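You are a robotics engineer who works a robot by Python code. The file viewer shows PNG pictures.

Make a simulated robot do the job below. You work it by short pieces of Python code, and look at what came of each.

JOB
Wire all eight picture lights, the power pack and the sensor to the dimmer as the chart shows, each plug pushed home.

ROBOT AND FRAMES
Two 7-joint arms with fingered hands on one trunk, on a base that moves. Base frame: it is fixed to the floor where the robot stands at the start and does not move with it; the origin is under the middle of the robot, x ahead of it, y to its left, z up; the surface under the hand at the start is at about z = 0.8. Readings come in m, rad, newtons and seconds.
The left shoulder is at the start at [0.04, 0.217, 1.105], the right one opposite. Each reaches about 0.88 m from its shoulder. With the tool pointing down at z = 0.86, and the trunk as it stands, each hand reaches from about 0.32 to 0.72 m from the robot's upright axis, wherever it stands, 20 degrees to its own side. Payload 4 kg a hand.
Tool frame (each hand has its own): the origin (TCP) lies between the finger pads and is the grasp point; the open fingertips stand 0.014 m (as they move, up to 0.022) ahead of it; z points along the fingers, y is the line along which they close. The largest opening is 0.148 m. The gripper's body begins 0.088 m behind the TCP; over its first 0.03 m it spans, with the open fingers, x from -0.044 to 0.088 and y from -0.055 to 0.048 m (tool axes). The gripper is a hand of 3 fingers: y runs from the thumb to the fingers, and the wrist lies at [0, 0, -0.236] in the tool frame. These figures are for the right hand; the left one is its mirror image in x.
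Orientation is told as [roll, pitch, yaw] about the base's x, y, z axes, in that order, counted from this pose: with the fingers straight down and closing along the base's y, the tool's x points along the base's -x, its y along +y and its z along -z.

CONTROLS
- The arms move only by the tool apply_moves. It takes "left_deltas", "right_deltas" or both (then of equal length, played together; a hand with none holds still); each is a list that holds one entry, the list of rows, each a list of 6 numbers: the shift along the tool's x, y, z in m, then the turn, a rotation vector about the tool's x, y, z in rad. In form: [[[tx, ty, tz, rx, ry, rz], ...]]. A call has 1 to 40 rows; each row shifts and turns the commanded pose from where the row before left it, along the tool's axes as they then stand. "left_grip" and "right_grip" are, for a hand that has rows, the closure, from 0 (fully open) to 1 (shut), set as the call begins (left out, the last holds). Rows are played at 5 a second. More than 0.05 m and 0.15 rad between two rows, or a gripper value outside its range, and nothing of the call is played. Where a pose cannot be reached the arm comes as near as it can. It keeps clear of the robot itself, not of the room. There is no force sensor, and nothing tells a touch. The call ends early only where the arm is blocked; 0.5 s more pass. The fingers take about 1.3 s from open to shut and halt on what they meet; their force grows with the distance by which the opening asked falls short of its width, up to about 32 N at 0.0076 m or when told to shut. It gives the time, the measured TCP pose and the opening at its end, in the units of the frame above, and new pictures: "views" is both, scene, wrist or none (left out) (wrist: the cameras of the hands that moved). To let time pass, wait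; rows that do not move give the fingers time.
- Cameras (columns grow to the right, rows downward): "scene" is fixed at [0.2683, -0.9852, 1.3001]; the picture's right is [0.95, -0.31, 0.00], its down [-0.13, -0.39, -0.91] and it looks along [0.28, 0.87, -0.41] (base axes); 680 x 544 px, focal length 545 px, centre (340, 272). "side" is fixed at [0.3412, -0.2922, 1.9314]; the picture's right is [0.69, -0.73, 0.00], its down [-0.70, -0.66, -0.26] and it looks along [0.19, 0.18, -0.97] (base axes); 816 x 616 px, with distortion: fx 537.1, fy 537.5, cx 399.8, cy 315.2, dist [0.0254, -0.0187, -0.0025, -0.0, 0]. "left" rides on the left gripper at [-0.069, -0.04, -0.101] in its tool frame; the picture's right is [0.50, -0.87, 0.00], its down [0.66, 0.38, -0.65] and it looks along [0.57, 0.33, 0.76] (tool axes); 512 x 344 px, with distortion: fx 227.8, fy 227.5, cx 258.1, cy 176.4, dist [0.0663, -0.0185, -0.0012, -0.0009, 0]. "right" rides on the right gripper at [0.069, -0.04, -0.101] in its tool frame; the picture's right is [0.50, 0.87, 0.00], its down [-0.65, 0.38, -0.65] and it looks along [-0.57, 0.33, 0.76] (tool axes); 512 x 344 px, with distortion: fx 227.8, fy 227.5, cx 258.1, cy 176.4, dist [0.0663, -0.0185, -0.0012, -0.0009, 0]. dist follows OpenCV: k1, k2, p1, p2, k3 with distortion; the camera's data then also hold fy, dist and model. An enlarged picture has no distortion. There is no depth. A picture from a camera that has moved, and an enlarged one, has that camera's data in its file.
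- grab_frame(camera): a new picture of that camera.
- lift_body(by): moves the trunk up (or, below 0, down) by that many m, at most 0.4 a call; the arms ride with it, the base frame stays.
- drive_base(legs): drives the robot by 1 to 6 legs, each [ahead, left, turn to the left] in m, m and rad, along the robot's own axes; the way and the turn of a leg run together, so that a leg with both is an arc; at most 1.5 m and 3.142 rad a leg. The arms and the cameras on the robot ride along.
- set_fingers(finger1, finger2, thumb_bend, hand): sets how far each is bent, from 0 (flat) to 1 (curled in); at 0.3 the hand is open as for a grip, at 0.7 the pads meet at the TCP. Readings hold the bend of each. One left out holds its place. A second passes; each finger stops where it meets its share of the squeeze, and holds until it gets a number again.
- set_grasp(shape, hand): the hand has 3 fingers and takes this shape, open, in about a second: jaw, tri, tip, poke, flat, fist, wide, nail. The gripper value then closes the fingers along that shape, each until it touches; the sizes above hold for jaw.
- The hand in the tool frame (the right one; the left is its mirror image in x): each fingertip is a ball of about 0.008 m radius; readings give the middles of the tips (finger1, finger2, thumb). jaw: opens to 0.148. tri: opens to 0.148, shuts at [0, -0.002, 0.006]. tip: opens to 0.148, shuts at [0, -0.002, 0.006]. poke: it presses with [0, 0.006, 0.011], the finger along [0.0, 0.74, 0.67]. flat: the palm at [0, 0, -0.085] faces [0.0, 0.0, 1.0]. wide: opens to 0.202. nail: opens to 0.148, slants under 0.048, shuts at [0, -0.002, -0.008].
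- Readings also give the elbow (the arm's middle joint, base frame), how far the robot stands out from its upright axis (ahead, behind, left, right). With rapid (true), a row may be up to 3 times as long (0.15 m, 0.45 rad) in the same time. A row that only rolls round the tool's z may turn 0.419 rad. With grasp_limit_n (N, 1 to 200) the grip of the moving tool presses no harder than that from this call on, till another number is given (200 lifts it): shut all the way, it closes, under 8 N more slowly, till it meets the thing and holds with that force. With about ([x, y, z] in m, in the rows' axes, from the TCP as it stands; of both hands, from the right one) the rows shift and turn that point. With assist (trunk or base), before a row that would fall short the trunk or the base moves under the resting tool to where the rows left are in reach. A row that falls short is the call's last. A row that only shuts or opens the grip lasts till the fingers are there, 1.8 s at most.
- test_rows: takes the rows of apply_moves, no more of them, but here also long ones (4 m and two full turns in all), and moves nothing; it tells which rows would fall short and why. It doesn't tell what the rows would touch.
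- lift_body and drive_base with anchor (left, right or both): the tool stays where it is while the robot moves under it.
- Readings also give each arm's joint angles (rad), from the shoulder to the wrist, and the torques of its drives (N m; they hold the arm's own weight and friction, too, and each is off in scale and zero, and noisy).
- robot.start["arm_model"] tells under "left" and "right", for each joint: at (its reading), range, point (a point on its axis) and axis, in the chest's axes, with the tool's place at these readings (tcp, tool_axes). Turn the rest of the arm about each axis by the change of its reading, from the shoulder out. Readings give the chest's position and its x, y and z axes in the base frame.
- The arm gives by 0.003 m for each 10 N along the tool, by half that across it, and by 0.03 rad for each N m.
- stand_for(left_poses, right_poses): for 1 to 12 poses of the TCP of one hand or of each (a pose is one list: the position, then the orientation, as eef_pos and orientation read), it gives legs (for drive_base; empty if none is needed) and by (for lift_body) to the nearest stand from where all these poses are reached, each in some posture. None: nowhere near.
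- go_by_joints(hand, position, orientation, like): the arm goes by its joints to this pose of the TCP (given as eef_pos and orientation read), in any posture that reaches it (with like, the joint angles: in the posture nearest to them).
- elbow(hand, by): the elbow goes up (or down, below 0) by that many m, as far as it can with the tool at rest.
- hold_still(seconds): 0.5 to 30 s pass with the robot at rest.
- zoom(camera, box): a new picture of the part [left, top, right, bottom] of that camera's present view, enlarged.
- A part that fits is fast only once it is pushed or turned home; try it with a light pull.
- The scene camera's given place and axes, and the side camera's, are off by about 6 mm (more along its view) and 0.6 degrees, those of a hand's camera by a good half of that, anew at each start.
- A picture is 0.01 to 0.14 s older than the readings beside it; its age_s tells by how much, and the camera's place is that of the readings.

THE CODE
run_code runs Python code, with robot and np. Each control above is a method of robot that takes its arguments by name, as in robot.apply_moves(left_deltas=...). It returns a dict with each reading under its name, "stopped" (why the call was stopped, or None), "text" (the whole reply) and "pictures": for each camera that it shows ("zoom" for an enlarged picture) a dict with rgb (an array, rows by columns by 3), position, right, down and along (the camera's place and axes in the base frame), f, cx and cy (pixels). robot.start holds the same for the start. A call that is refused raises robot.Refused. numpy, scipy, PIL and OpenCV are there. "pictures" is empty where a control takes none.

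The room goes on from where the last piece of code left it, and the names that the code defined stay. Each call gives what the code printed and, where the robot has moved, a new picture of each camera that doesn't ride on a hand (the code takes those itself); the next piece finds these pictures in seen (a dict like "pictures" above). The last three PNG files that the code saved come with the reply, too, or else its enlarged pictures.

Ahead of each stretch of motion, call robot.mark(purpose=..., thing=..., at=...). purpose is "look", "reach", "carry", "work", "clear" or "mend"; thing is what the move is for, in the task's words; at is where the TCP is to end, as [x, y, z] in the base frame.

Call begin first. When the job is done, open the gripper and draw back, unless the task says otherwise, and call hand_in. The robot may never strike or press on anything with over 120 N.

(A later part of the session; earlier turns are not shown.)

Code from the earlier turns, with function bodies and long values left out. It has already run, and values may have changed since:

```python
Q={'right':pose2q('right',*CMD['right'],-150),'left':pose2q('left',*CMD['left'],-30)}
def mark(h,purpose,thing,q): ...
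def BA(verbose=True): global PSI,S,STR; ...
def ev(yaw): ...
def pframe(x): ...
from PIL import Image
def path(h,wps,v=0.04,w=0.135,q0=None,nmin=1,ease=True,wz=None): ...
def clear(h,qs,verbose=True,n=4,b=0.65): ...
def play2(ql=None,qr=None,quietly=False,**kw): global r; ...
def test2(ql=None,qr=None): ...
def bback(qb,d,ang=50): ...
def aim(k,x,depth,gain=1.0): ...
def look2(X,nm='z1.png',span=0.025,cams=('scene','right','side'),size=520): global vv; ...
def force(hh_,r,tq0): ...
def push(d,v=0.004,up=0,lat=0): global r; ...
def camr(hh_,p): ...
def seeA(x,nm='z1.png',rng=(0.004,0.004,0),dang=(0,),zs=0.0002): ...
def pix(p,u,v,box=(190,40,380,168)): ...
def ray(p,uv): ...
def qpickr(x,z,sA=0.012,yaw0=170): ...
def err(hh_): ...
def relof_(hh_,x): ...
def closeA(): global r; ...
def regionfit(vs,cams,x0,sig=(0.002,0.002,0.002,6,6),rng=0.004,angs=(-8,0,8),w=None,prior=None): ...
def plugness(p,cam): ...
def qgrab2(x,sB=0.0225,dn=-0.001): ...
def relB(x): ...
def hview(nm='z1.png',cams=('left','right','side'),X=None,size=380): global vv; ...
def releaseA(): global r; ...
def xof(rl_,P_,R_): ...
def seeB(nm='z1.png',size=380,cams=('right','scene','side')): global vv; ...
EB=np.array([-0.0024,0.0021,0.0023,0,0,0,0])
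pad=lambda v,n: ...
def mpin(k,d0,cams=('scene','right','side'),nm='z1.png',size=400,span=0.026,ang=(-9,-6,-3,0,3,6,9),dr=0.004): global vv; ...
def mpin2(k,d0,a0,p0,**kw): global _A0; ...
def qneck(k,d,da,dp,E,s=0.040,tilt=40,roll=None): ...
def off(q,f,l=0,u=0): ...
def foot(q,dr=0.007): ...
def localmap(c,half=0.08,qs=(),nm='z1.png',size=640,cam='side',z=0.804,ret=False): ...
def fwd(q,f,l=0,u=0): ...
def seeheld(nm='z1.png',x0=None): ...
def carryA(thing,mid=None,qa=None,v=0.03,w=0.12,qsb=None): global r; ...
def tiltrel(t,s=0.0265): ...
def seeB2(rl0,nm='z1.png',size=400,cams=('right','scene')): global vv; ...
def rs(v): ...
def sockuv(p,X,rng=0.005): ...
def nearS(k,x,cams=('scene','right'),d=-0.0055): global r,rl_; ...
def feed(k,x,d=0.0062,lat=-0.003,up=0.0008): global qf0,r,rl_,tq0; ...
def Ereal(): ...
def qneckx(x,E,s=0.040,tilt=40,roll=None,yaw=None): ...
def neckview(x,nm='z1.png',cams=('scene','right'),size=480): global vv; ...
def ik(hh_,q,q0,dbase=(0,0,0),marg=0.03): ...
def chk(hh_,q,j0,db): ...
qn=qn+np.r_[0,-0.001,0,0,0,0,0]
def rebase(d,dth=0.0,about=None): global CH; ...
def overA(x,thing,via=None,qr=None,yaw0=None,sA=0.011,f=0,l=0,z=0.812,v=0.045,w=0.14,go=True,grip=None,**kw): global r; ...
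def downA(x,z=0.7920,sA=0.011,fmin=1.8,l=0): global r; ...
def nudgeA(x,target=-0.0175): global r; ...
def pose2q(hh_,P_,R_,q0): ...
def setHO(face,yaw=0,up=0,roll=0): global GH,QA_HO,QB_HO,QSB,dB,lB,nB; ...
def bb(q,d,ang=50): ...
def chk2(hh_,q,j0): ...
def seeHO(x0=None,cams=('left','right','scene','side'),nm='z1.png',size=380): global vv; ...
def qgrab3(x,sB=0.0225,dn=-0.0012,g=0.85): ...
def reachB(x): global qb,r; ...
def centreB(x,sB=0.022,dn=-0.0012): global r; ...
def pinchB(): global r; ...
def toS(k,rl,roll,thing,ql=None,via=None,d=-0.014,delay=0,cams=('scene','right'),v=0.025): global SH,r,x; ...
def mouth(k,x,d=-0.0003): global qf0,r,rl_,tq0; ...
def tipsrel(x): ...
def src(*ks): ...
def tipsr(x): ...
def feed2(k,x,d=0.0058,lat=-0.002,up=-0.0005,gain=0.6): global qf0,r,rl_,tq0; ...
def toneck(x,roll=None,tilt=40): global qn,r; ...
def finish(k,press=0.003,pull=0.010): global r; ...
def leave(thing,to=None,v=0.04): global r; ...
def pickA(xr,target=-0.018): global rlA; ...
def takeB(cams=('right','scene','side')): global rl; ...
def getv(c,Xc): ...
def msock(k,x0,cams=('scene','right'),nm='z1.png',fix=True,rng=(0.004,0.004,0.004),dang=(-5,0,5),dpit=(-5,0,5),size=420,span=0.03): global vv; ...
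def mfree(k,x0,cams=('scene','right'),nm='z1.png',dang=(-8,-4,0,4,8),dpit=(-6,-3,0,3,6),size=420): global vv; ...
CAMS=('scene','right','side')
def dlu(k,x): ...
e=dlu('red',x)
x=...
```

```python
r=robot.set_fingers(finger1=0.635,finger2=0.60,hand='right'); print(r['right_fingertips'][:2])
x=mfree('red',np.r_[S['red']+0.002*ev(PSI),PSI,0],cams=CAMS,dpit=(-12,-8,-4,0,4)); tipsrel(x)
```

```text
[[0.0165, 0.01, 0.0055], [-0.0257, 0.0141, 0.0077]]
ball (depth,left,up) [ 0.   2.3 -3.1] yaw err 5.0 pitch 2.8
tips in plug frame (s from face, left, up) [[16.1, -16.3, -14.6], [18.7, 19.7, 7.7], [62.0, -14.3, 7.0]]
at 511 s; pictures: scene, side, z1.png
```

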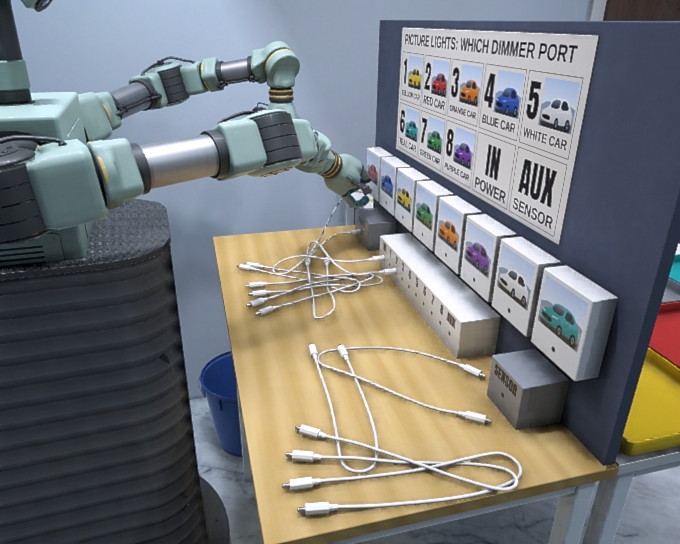

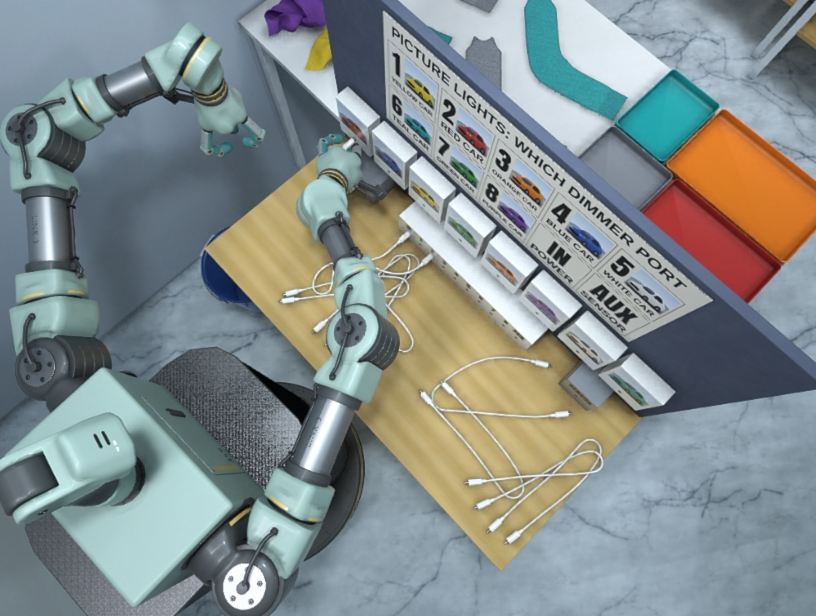

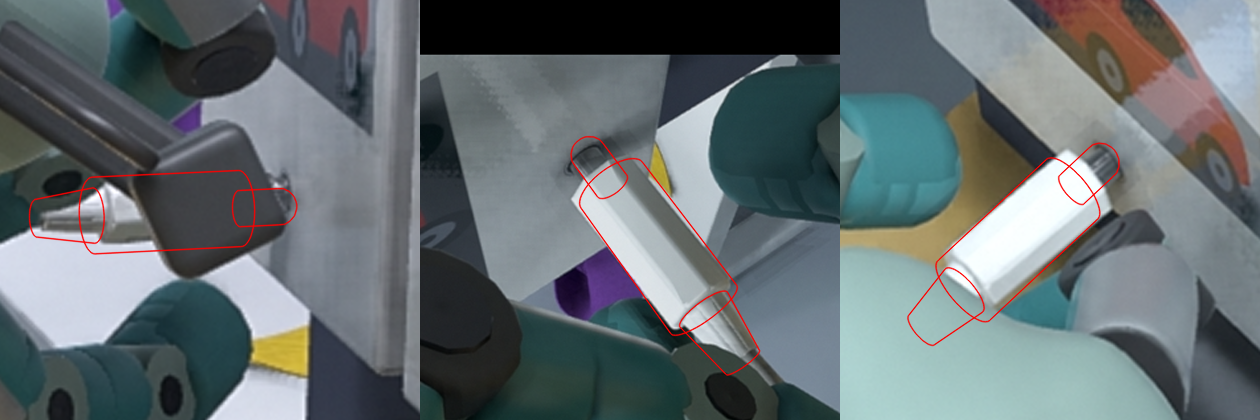

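```python
def xpin(k,dd):
    x=np.r_[S[k],PSI+dd[1],dd[2]]; x[:3]=S[k]+dd[0]*pframe(x)[1][:,0]; return x
def toneck(x,roll=None,tilt=40,cams=('scene','right')):
    global r,qn
    qn=qneckx(x,Ereal(),s=0.040,tilt=tilt,roll=roll); qs=path('right',[qn],v=0.012,w=0.09); c=clear('right',[qn+EB,off(qn+EB,0.017)],n=2)
    t=test2(None,np.vstack([qs,[off(qn,0.017)]]))
    if 'every row' not in t: print(t[:300]); return False
    r=play2(None,np.vstack([qs,qs[-1:]]),quietly=True,grasp_limit_n=200); tipsrel(x); neckview(x,cams=cams); return True
dd=mpin('red',0.002,cams=CAMS,size=400,span=0.03,dr=0.0005,ang=(-12,-9,-6,-3,0,3,6,9),nm='z2.png'); x=xpin('red',dd)
toneck(x,roll=36,tilt=44,cams=CAMS)
```

```text
depth 2.1 mm (home 6.8) yaw err -0.2 pitch 0.2
clear [('thumbk', 'lights', 21), ('f20', 'lights', 25)]
tips in plug frame (s from face, left, up) [[38.7, -11.3, -12.2], [40.8, 21.8, 9.2], [82.2, -8.8, 13.1]]
at 512 s; pictures: scene, side, z2.png, z1.png
```

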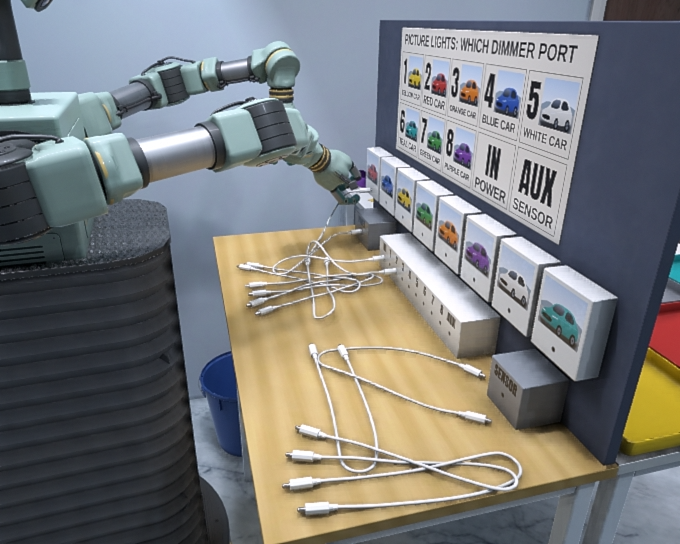

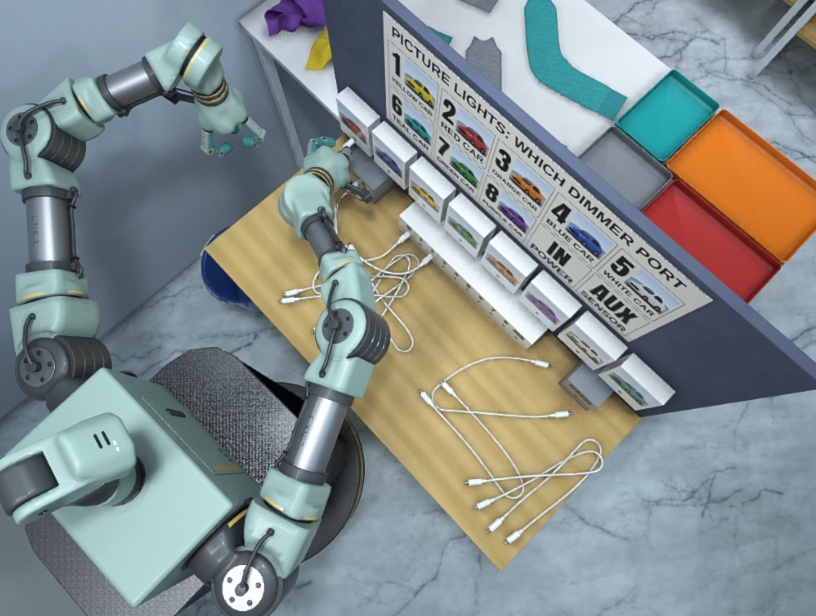

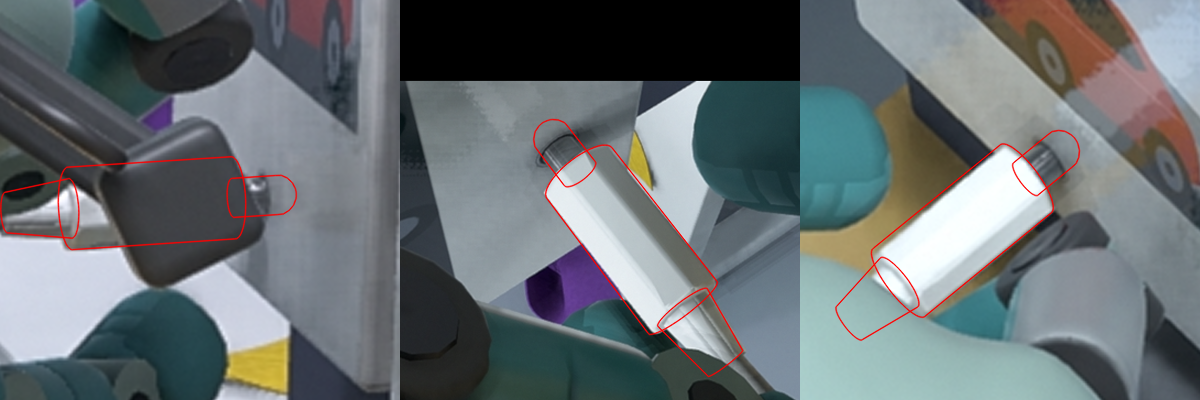

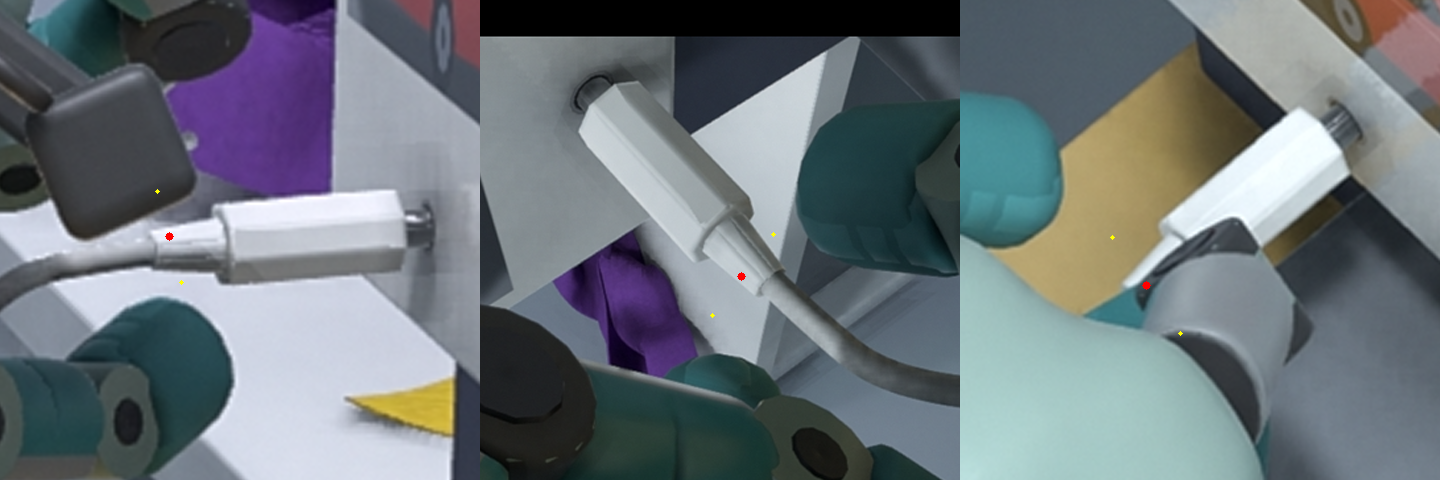

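```python
r=robot.set_fingers(finger1=0.70,finger2=0.70,hand='right'); print(r['right_fingertips'][:2]); tq0=np.array(r['right_joint torques'])
push(0.012,v=0.004,lat=-0.0005,up=-0.0008)
look2(S['red']-0.014*ev(PSI),span=0.026,cams=CAMS,size=420)
```

```text
[[0.0088, 0.0031, 0.006], [-0.0069, 0.0041, 0.0069]]
right t 515.4 rows 5 err [-6.7  0.7  3.1] [-11.  -1.   5.] q [ 1.69 -0.32 -1.95  0.94 -2.35  0.83  1.82] [0.71, 0.68, 1.0]
[[0.0051, 0.0025, 0.0064], [-0.0124, 0.0018, 0.0065]] F [12.3  0.2  1.8]
at 516 s; pictures: scene, side, z1.png
```

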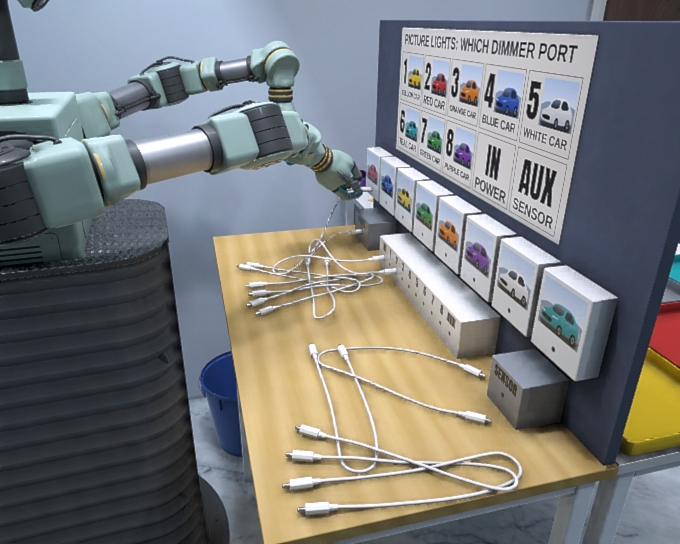

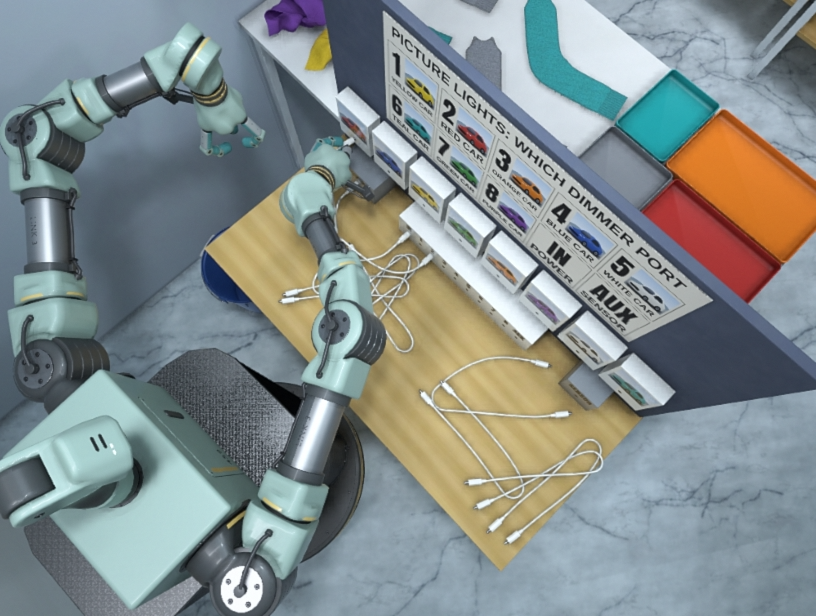

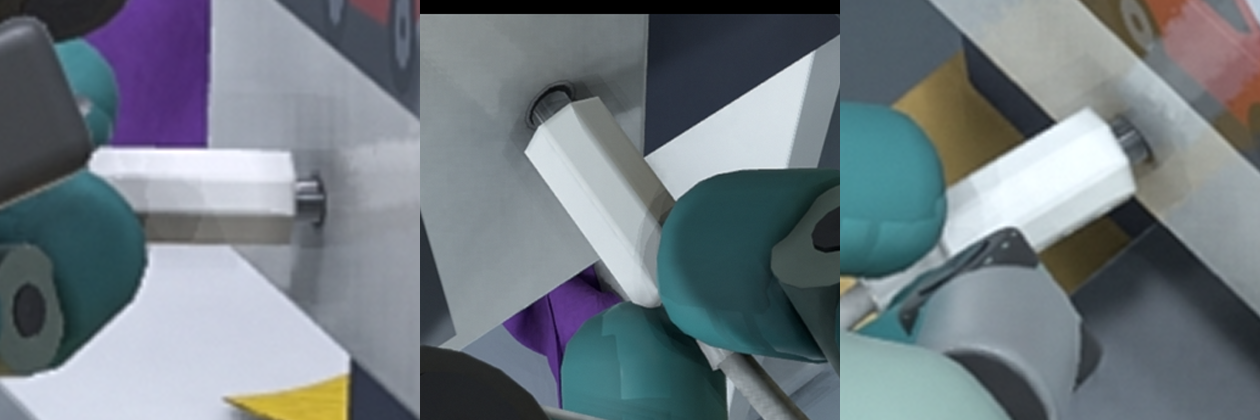

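```python
dd=mpin('red',0.0025,cams=CAMS,size=400,span=0.03,dr=0.0005,ang=(-12,-9,-6,-3,0,3,6,9,12),nm='z2.png')
la=0.033*np.radians(dd[1]); up=-0.033*np.radians(dd[2]); print(la,up)
push(0.001,v=0.003,lat=np.clip(la,-0.004,0.004),up=np.clip(up,-0.004,0.004))
look2(S['red']-0.014*ev(PSI),span=0.026,cams=CAMS,size=420)
```

```text
depth 3.0 mm (home 6.8) yaw err -10.4 pitch 1.5
-0.00597100062303496 -0.0008702809229557913
right t 516.9 rows 3 err [0.4 0.8 6.7] [ 1. -6.  5.] q [ 1.69 -0.31 -1.95  0.94 -2.36  0.82  1.82] [0.65, 0.7, 1.0]
[[0.0145, 0.0095, 0.007], [-0.0016, 0.0111, 0.0066]] F [-1.4 -4.9 -3.5]
at 517 s; pictures: scene, side, z2.png, z1.png
```

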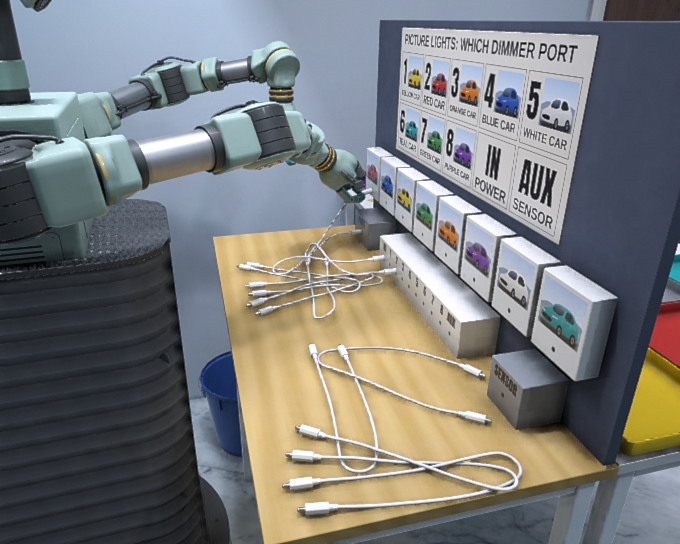

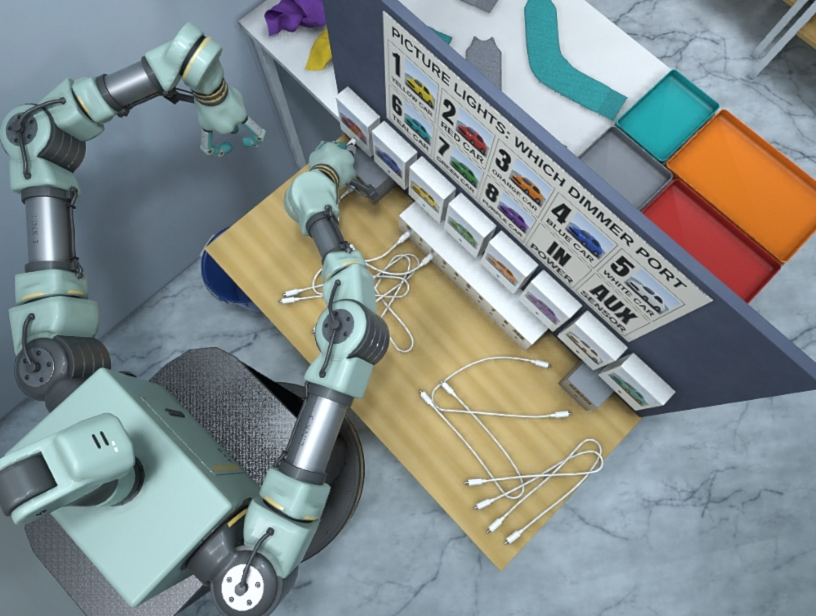

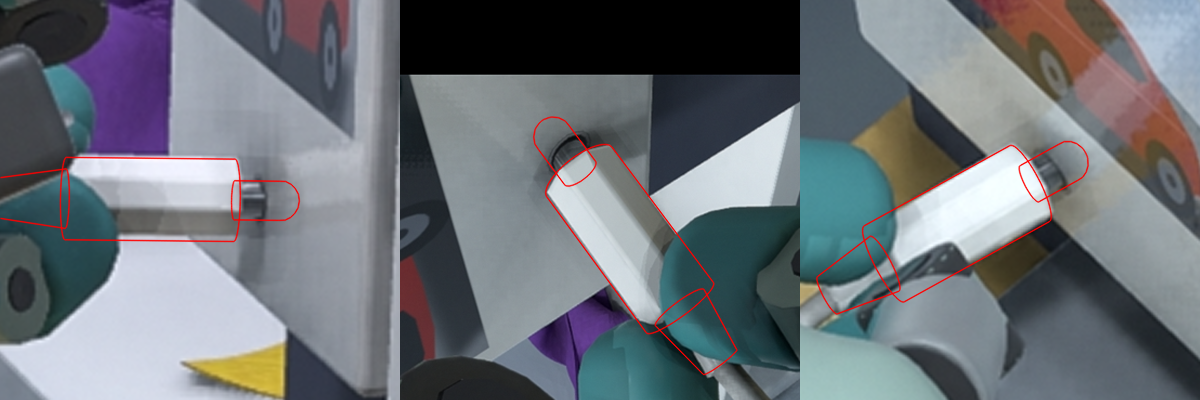

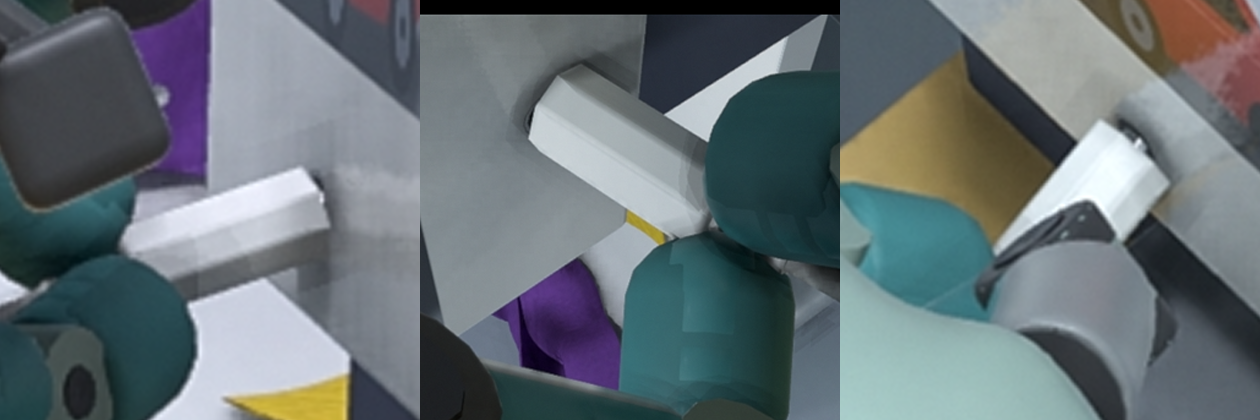

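```python
mark('right','mend','plug B1 in the red light',Q['right'])
push(-0.005,v=0.003,lat=0.003,up=0.001)
dd=mpin('red',0.005,cams=CAMS,size=420,span=0.03,dr=0.0015,ang=(-12,-9,-6,-3,0,3,6,9,12))
```

```text
right t 518.1 rows 3 err [ 1.1 -1.6  4.2] [1. 0. 6.] q [ 1.69 -0.31 -1.96  0.95 -2.37  0.84  1.84] [0.68, 0.69, 1.0]
[[0.0089, 0.0045, 0.0076], [-0.0095, 0.0034, 0.0059]] F [-4.4 -1.6  0.5]
depth 5.3 mm (home 6.8) yaw err 4.7 pitch -10.2
at 519 s; pictures: scene, side, z1.png
```

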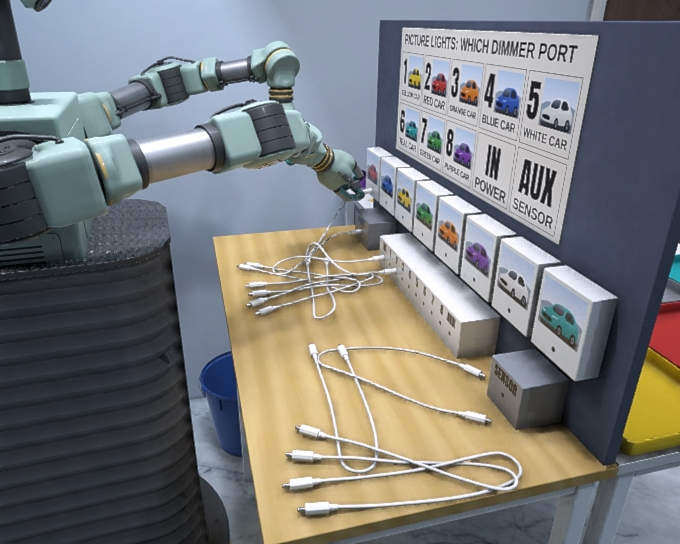

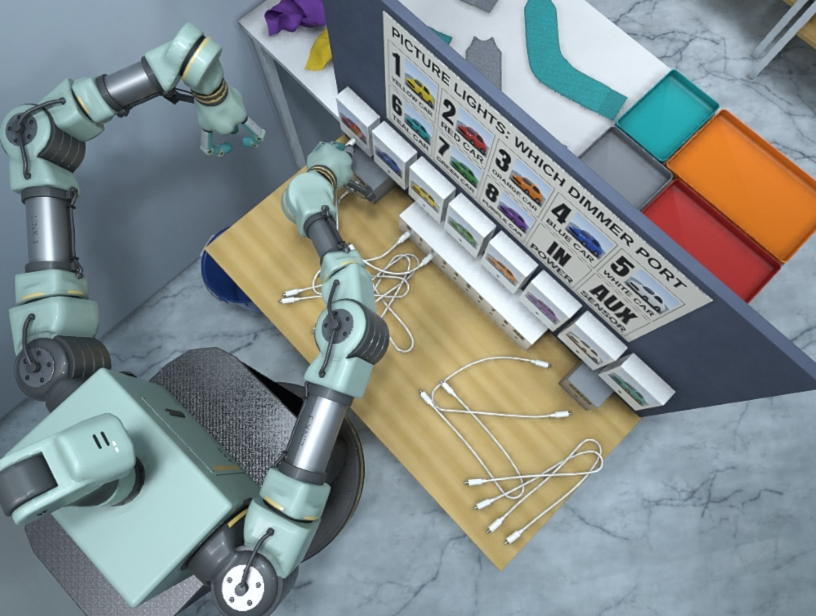

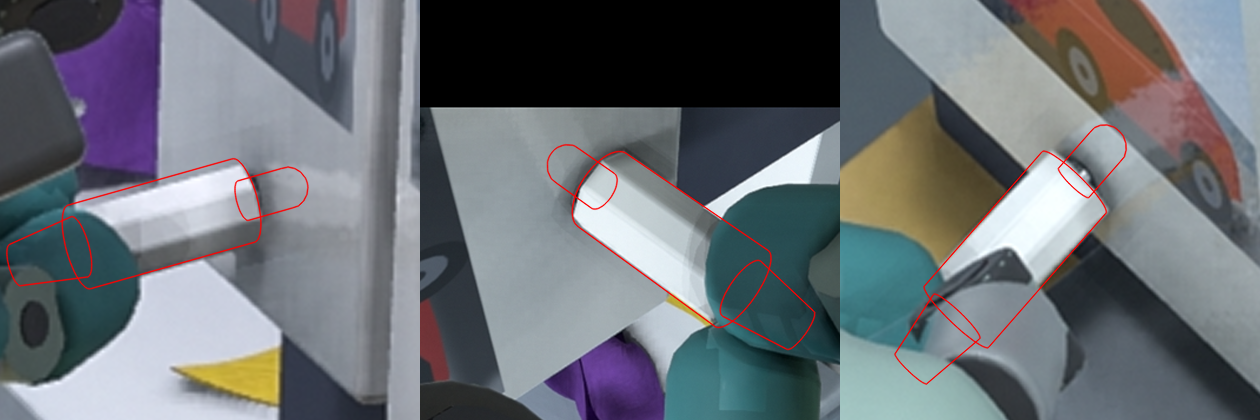

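```python
push(0.0,v=0.003,lat=0.0022,up=0.0048)
dd=mpin('red',0.0055,cams=CAMS,size=420,span=0.03,dr=0.0015,ang=(-12,-9,-6,-3,0,3,6,9,12))
```

```text
right t 519.8 rows 3 err [ 1.  -3.4  4.3] [1. 5. 6.] q [ 1.7  -0.32 -1.95  0.94 -2.35  0.84  1.82] [0.68, 0.68, 1.0]
[[0.0089, 0.0045, 0.0076], [-0.014, -0.0009, 0.0061]] F [-1.5  1.   2.5]
depth 5.9 mm (home 6.8) yaw err -1.3 pitch -1.7
at 520 s; pictures: scene, side, z1.png
```

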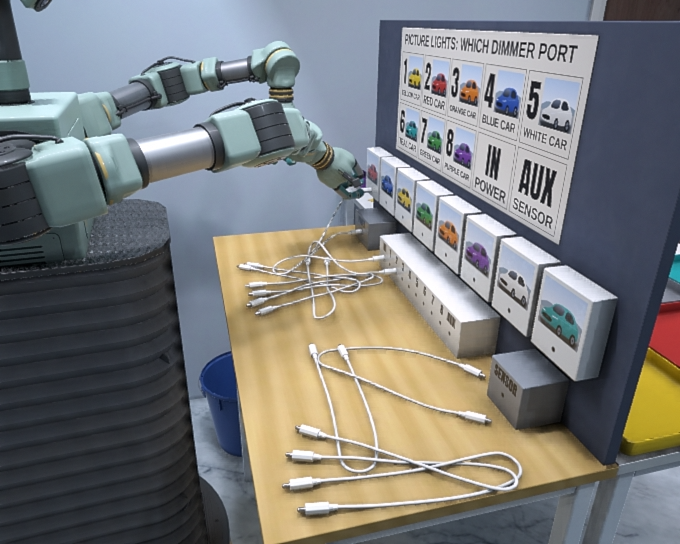

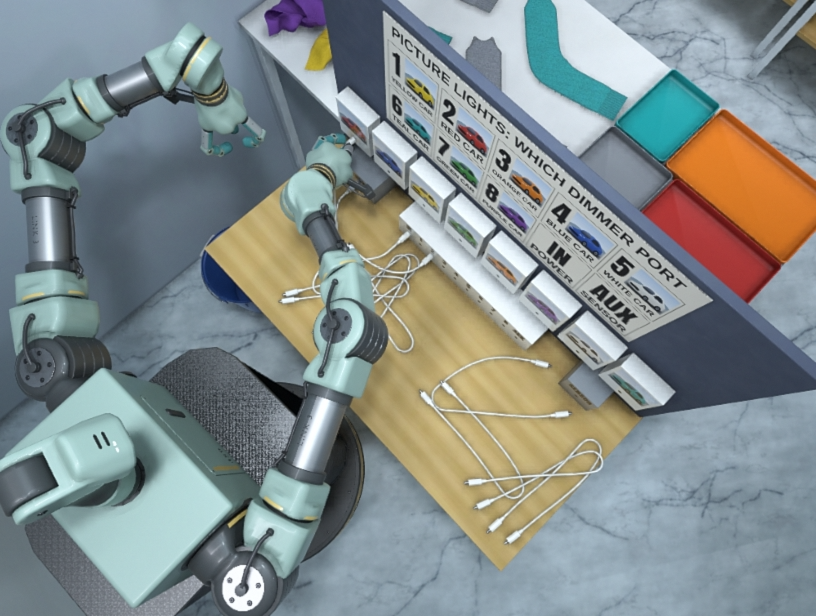

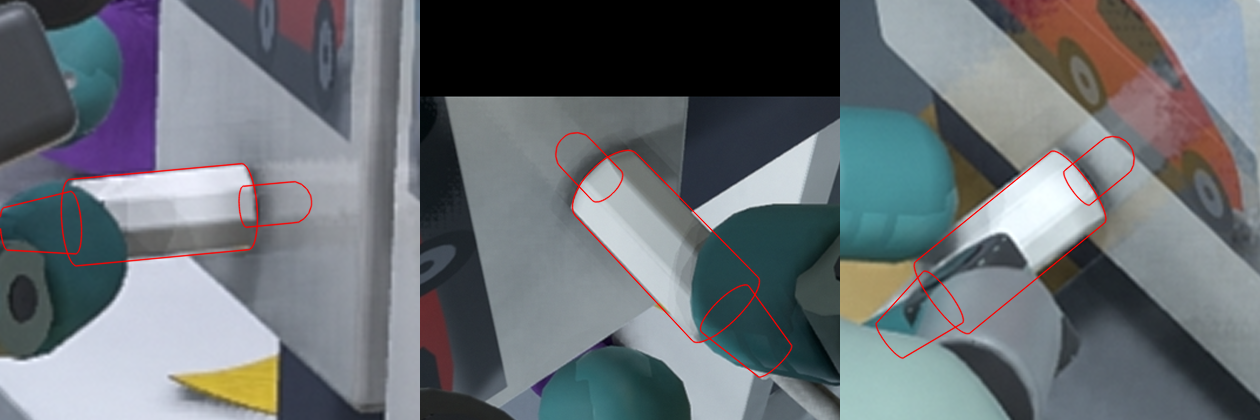

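```python
r=robot.set_fingers(finger1=0.64,finger2=0.64,hand='right'); print(r['right_fingertips'][:2])
dd=mpin('red',0.0058,cams=CAMS,size=420,span=0.03,dr=0.001,ang=(-9,-6,-3,0,3,6,9),nm='z2.png'); x=xpin('red',dd); tipsrel(x); neckview(x,cams=CAMS)
print((qneckx(x,Ereal(),s=0.042,tilt=44)-Q['right'])[:3]*1000, (Q['right']-qn)[:3]*1000)
```

```text
[[0.0167, 0.0095, 0.0056], [-0.0162, 0.0093, 0.0054]]
depth 5.8 mm (home 6.8) yaw err -0.7 pitch -1.6
tips in plug frame (s from face, left, up) [[33.9, -12.0, -6.5], [33.7, 14.4, 13.0], [77.0, -11.0, 19.7]]
[-5.8622  1.0963 -6.467 ] [8.0256 0.281  4.1297]
at 521 s; pictures: scene, side, z2.png, z1.png
```

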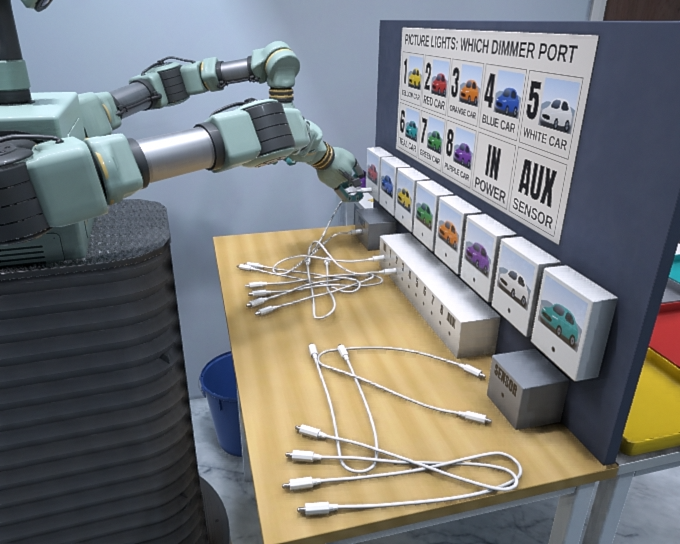

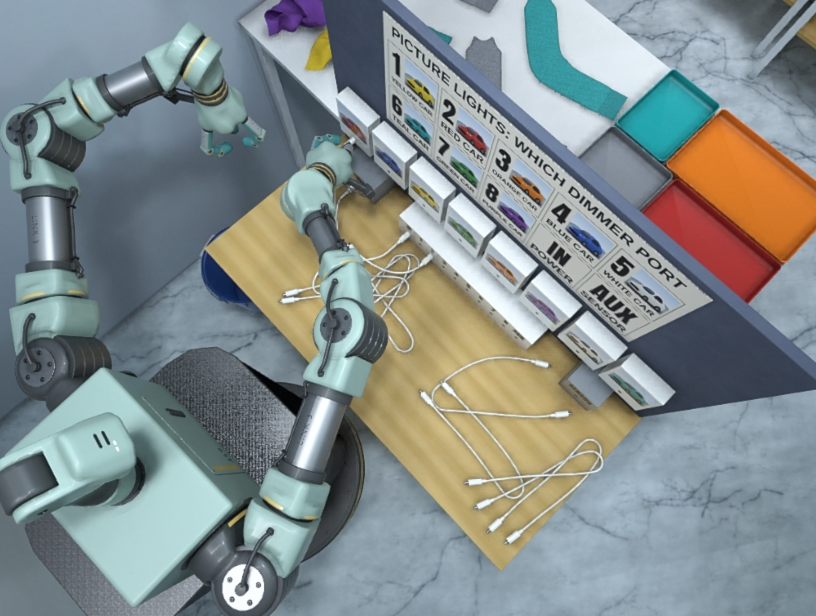

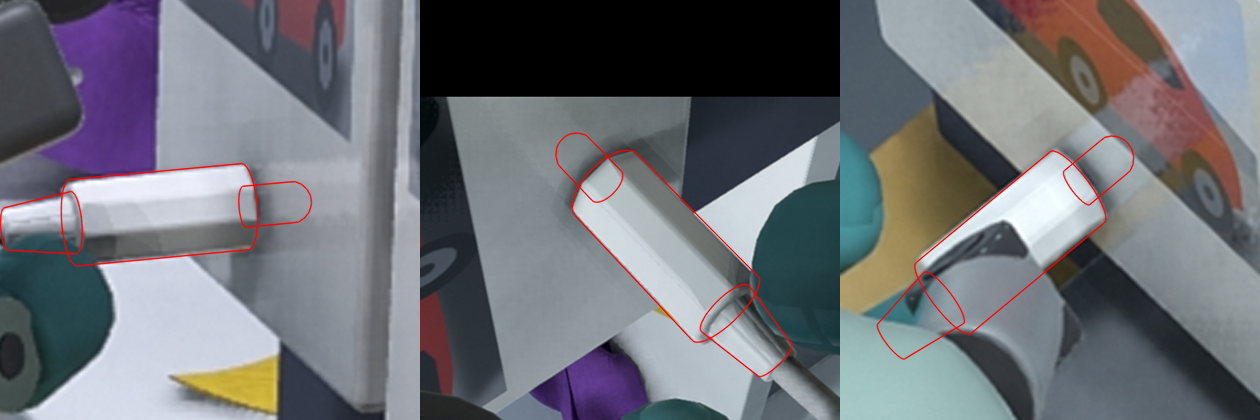

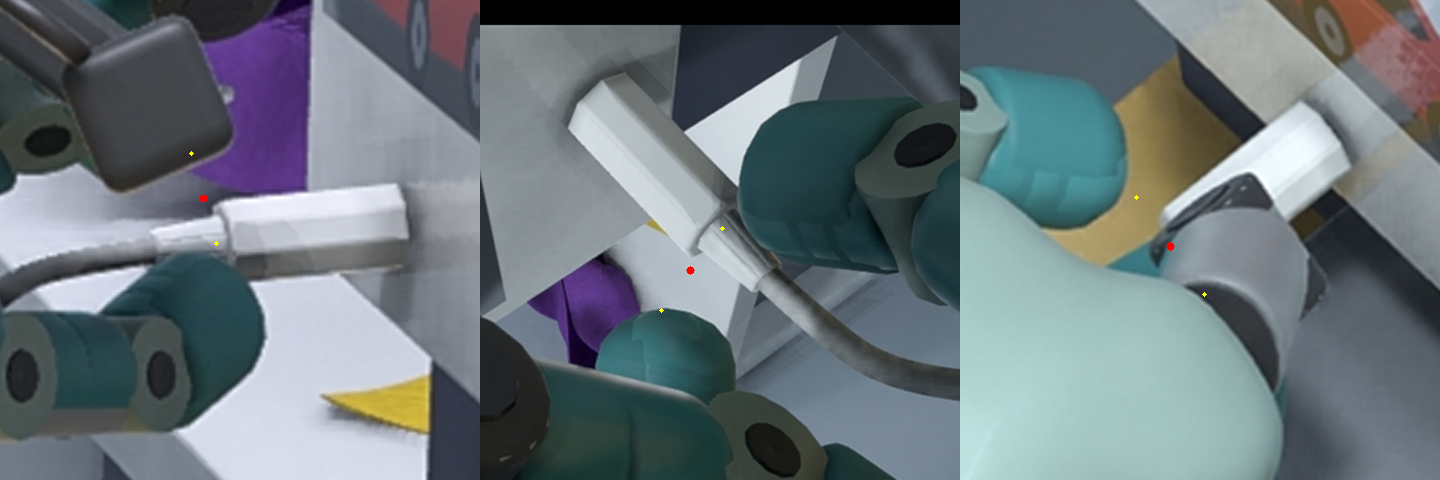

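```python
q=qneckx(x,Ereal(),s=0.041,tilt=44); r=play2(None,[0.5*(q+Q['right']),q,q],quietly=True); tipsrel(x); neckview(x,cams=CAMS); print(err('right')[:3]*1000)
```

```text
tips in plug frame (s from face, left, up) [[39.6, -8.7, -13.2], [39.1, 16.3, 6.0], [81.5, -8.0, 12.5]]
[ 1.1804 -1.6291  4.0377]
at 522 s; pictures: scene, side, z1.png
```

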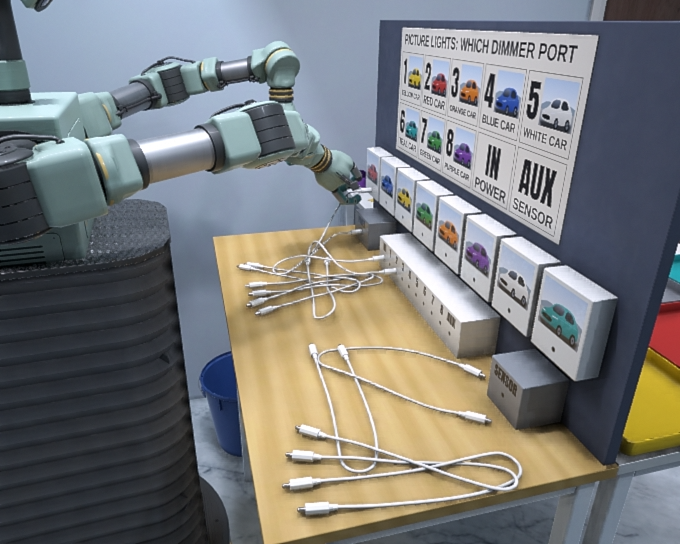

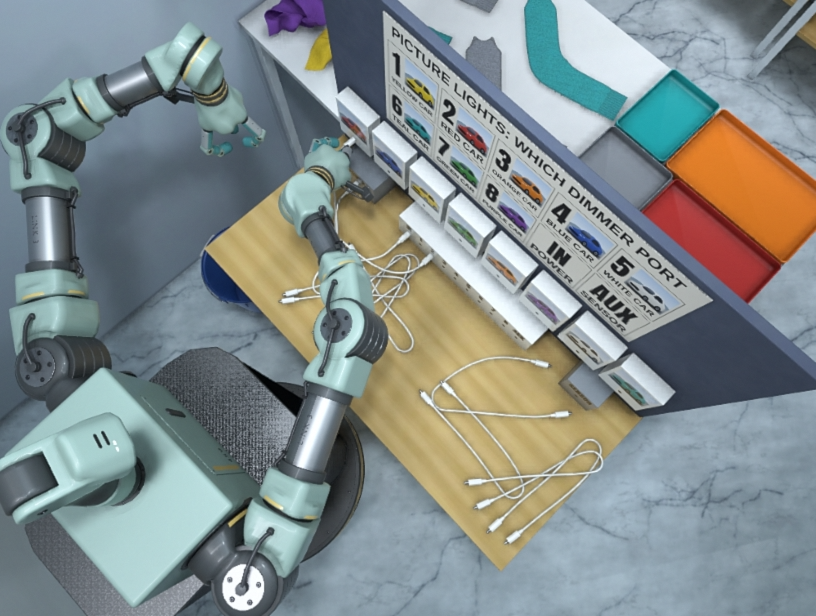

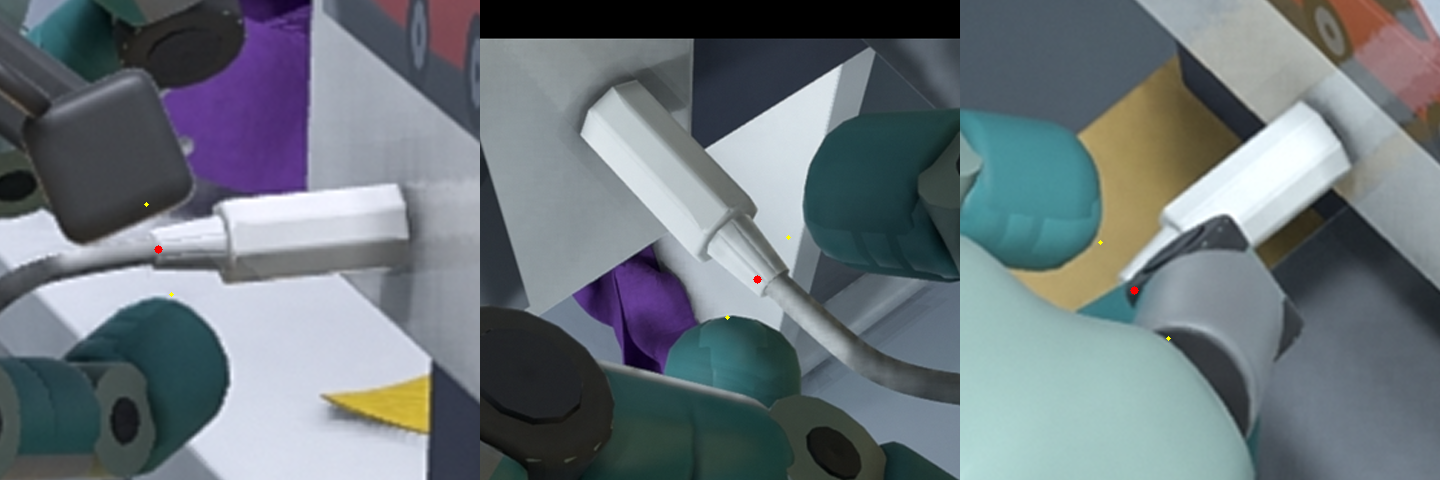

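```python
mark('right','work','plug B1 into the red light',off(Q['right'],0.01))
tq0=np.array(r['right_joint torques']); r=robot.set_fingers(finger1=0.70,finger2=0.70,hand='right'); print(r['right_fingertips'][:2],force('right',r,tq0))
push(0.009,v=0.004,lat=0,up=0.0007)
dd=mpin('red',0.0062,cams=CAMS,size=480,span=0.024,dr=0.0015,ang=(-9,-6,-3,0,3,6,9))
```

```text
[[0.0085, 0.0033, 0.0059], [-0.0084, 0.0028, 0.0063]] [ 1.8 -1.5  1.7]
right t 524.3 rows 4 err [-2.2 -2.1  4.1] [-6.  2.  6.] q [ 1.68 -0.33 -1.95  0.91 -2.34  0.83  1.8 ] [0.68, 0.68, 1.0]
[[0.0092, 0.0051, 0.0069], [-0.009, 0.0055, 0.007]] F [7.9 0.1 1.5]
depth 6.4 mm (home 6.8) yaw err -2.3 pitch -0.2
at 524 s; pictures: scene, side, z1.png
```

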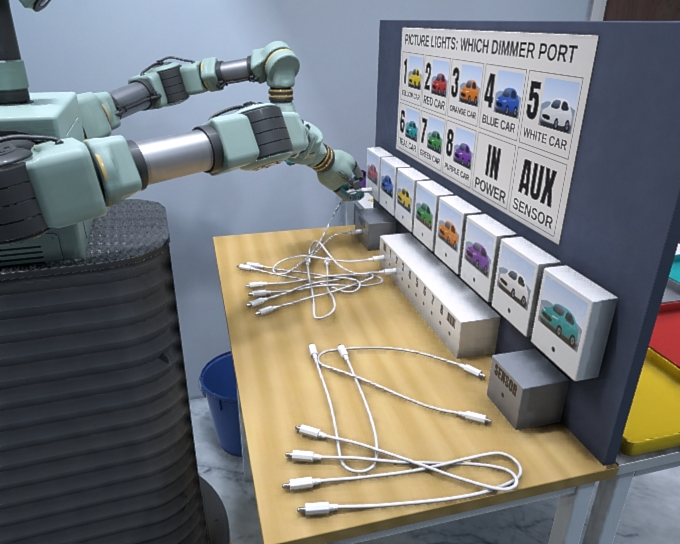

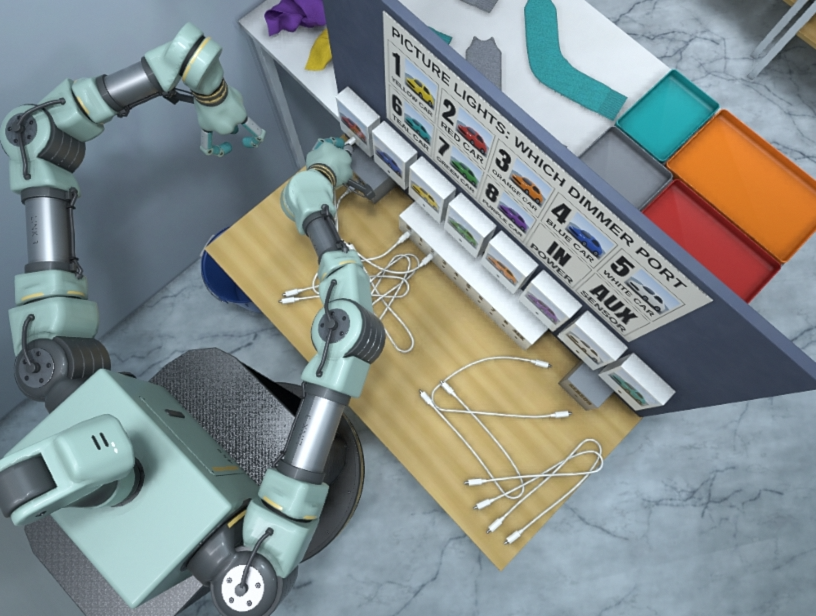

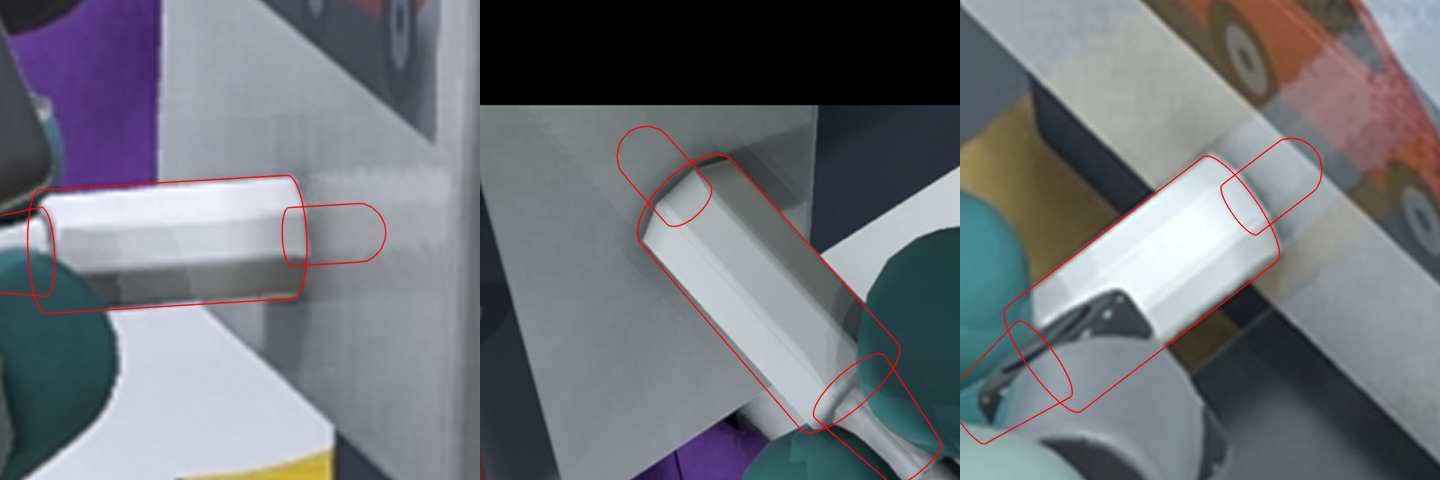

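```python
def finish(k,press=0.003,pull=0.010,lat=0,up=0,cams=('scene','right')):
    global r
    q=Q['right'].copy(); r=play2(None,[off(q,press/2,lat/2,up/2),off(q,press,lat,up),off(q,press,lat,up)],quietly=True); print('press',force('right',r,tq0),r['right_fingertips'][:2])
    q=Q['right'].copy(); r=play2(None,[off(q,-pull/3),off(q,-2*pull/3),off(q,-pull),off(q,-pull)],quietly=True); print('pull',force('right',r,tq0),r['right_fingertips'][:2])
    return mpin(k,0.0062,cams=cams,size=400,span=0.024,dr=0.002,ang=(-6,-3,0,3,6),nm='z2.png')
dd=finish('red',0.003,0.012,lat=-0.0005,cams=CAMS)
if dd[0]>0.0058:
    QW=np.array([0.52,-0.17,1.05,365,40,50,180.])
    q=Q['right'].copy(); mark('right','clear','plug B1 in the red light',QW)
    r=robot.set_fingers(finger1=0.62,finger2=0.62,hand='right'); b=bback(q,0.04,ang=20)
    qr=path('right',[b,np.r_[0.58,0.06,1.03,362,42,45,180],QW],v=0.045); t=test2(None,qr); print(t[:200])
    if 'every row' in t: r=play2(None,qr,quietly=True); localmap((0.53,0.0),0.19,size=1000)
```

```text
press [11.3 -0.  -0.4] [[0.0101, 0.0067, 0.0058], [-0.0082, 0.0065, 0.0067]]
pull [-5.6 -1.2  1.1] [[0.0083, 0.0035, 0.006], [-0.0099, 0.0044, 0.006]]
depth 6.7 mm (home 6.8) yaw err 1.0 pitch 0.1
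every row is in reach
at 531 s; pictures: scene, side, z2.png, z1.png
```

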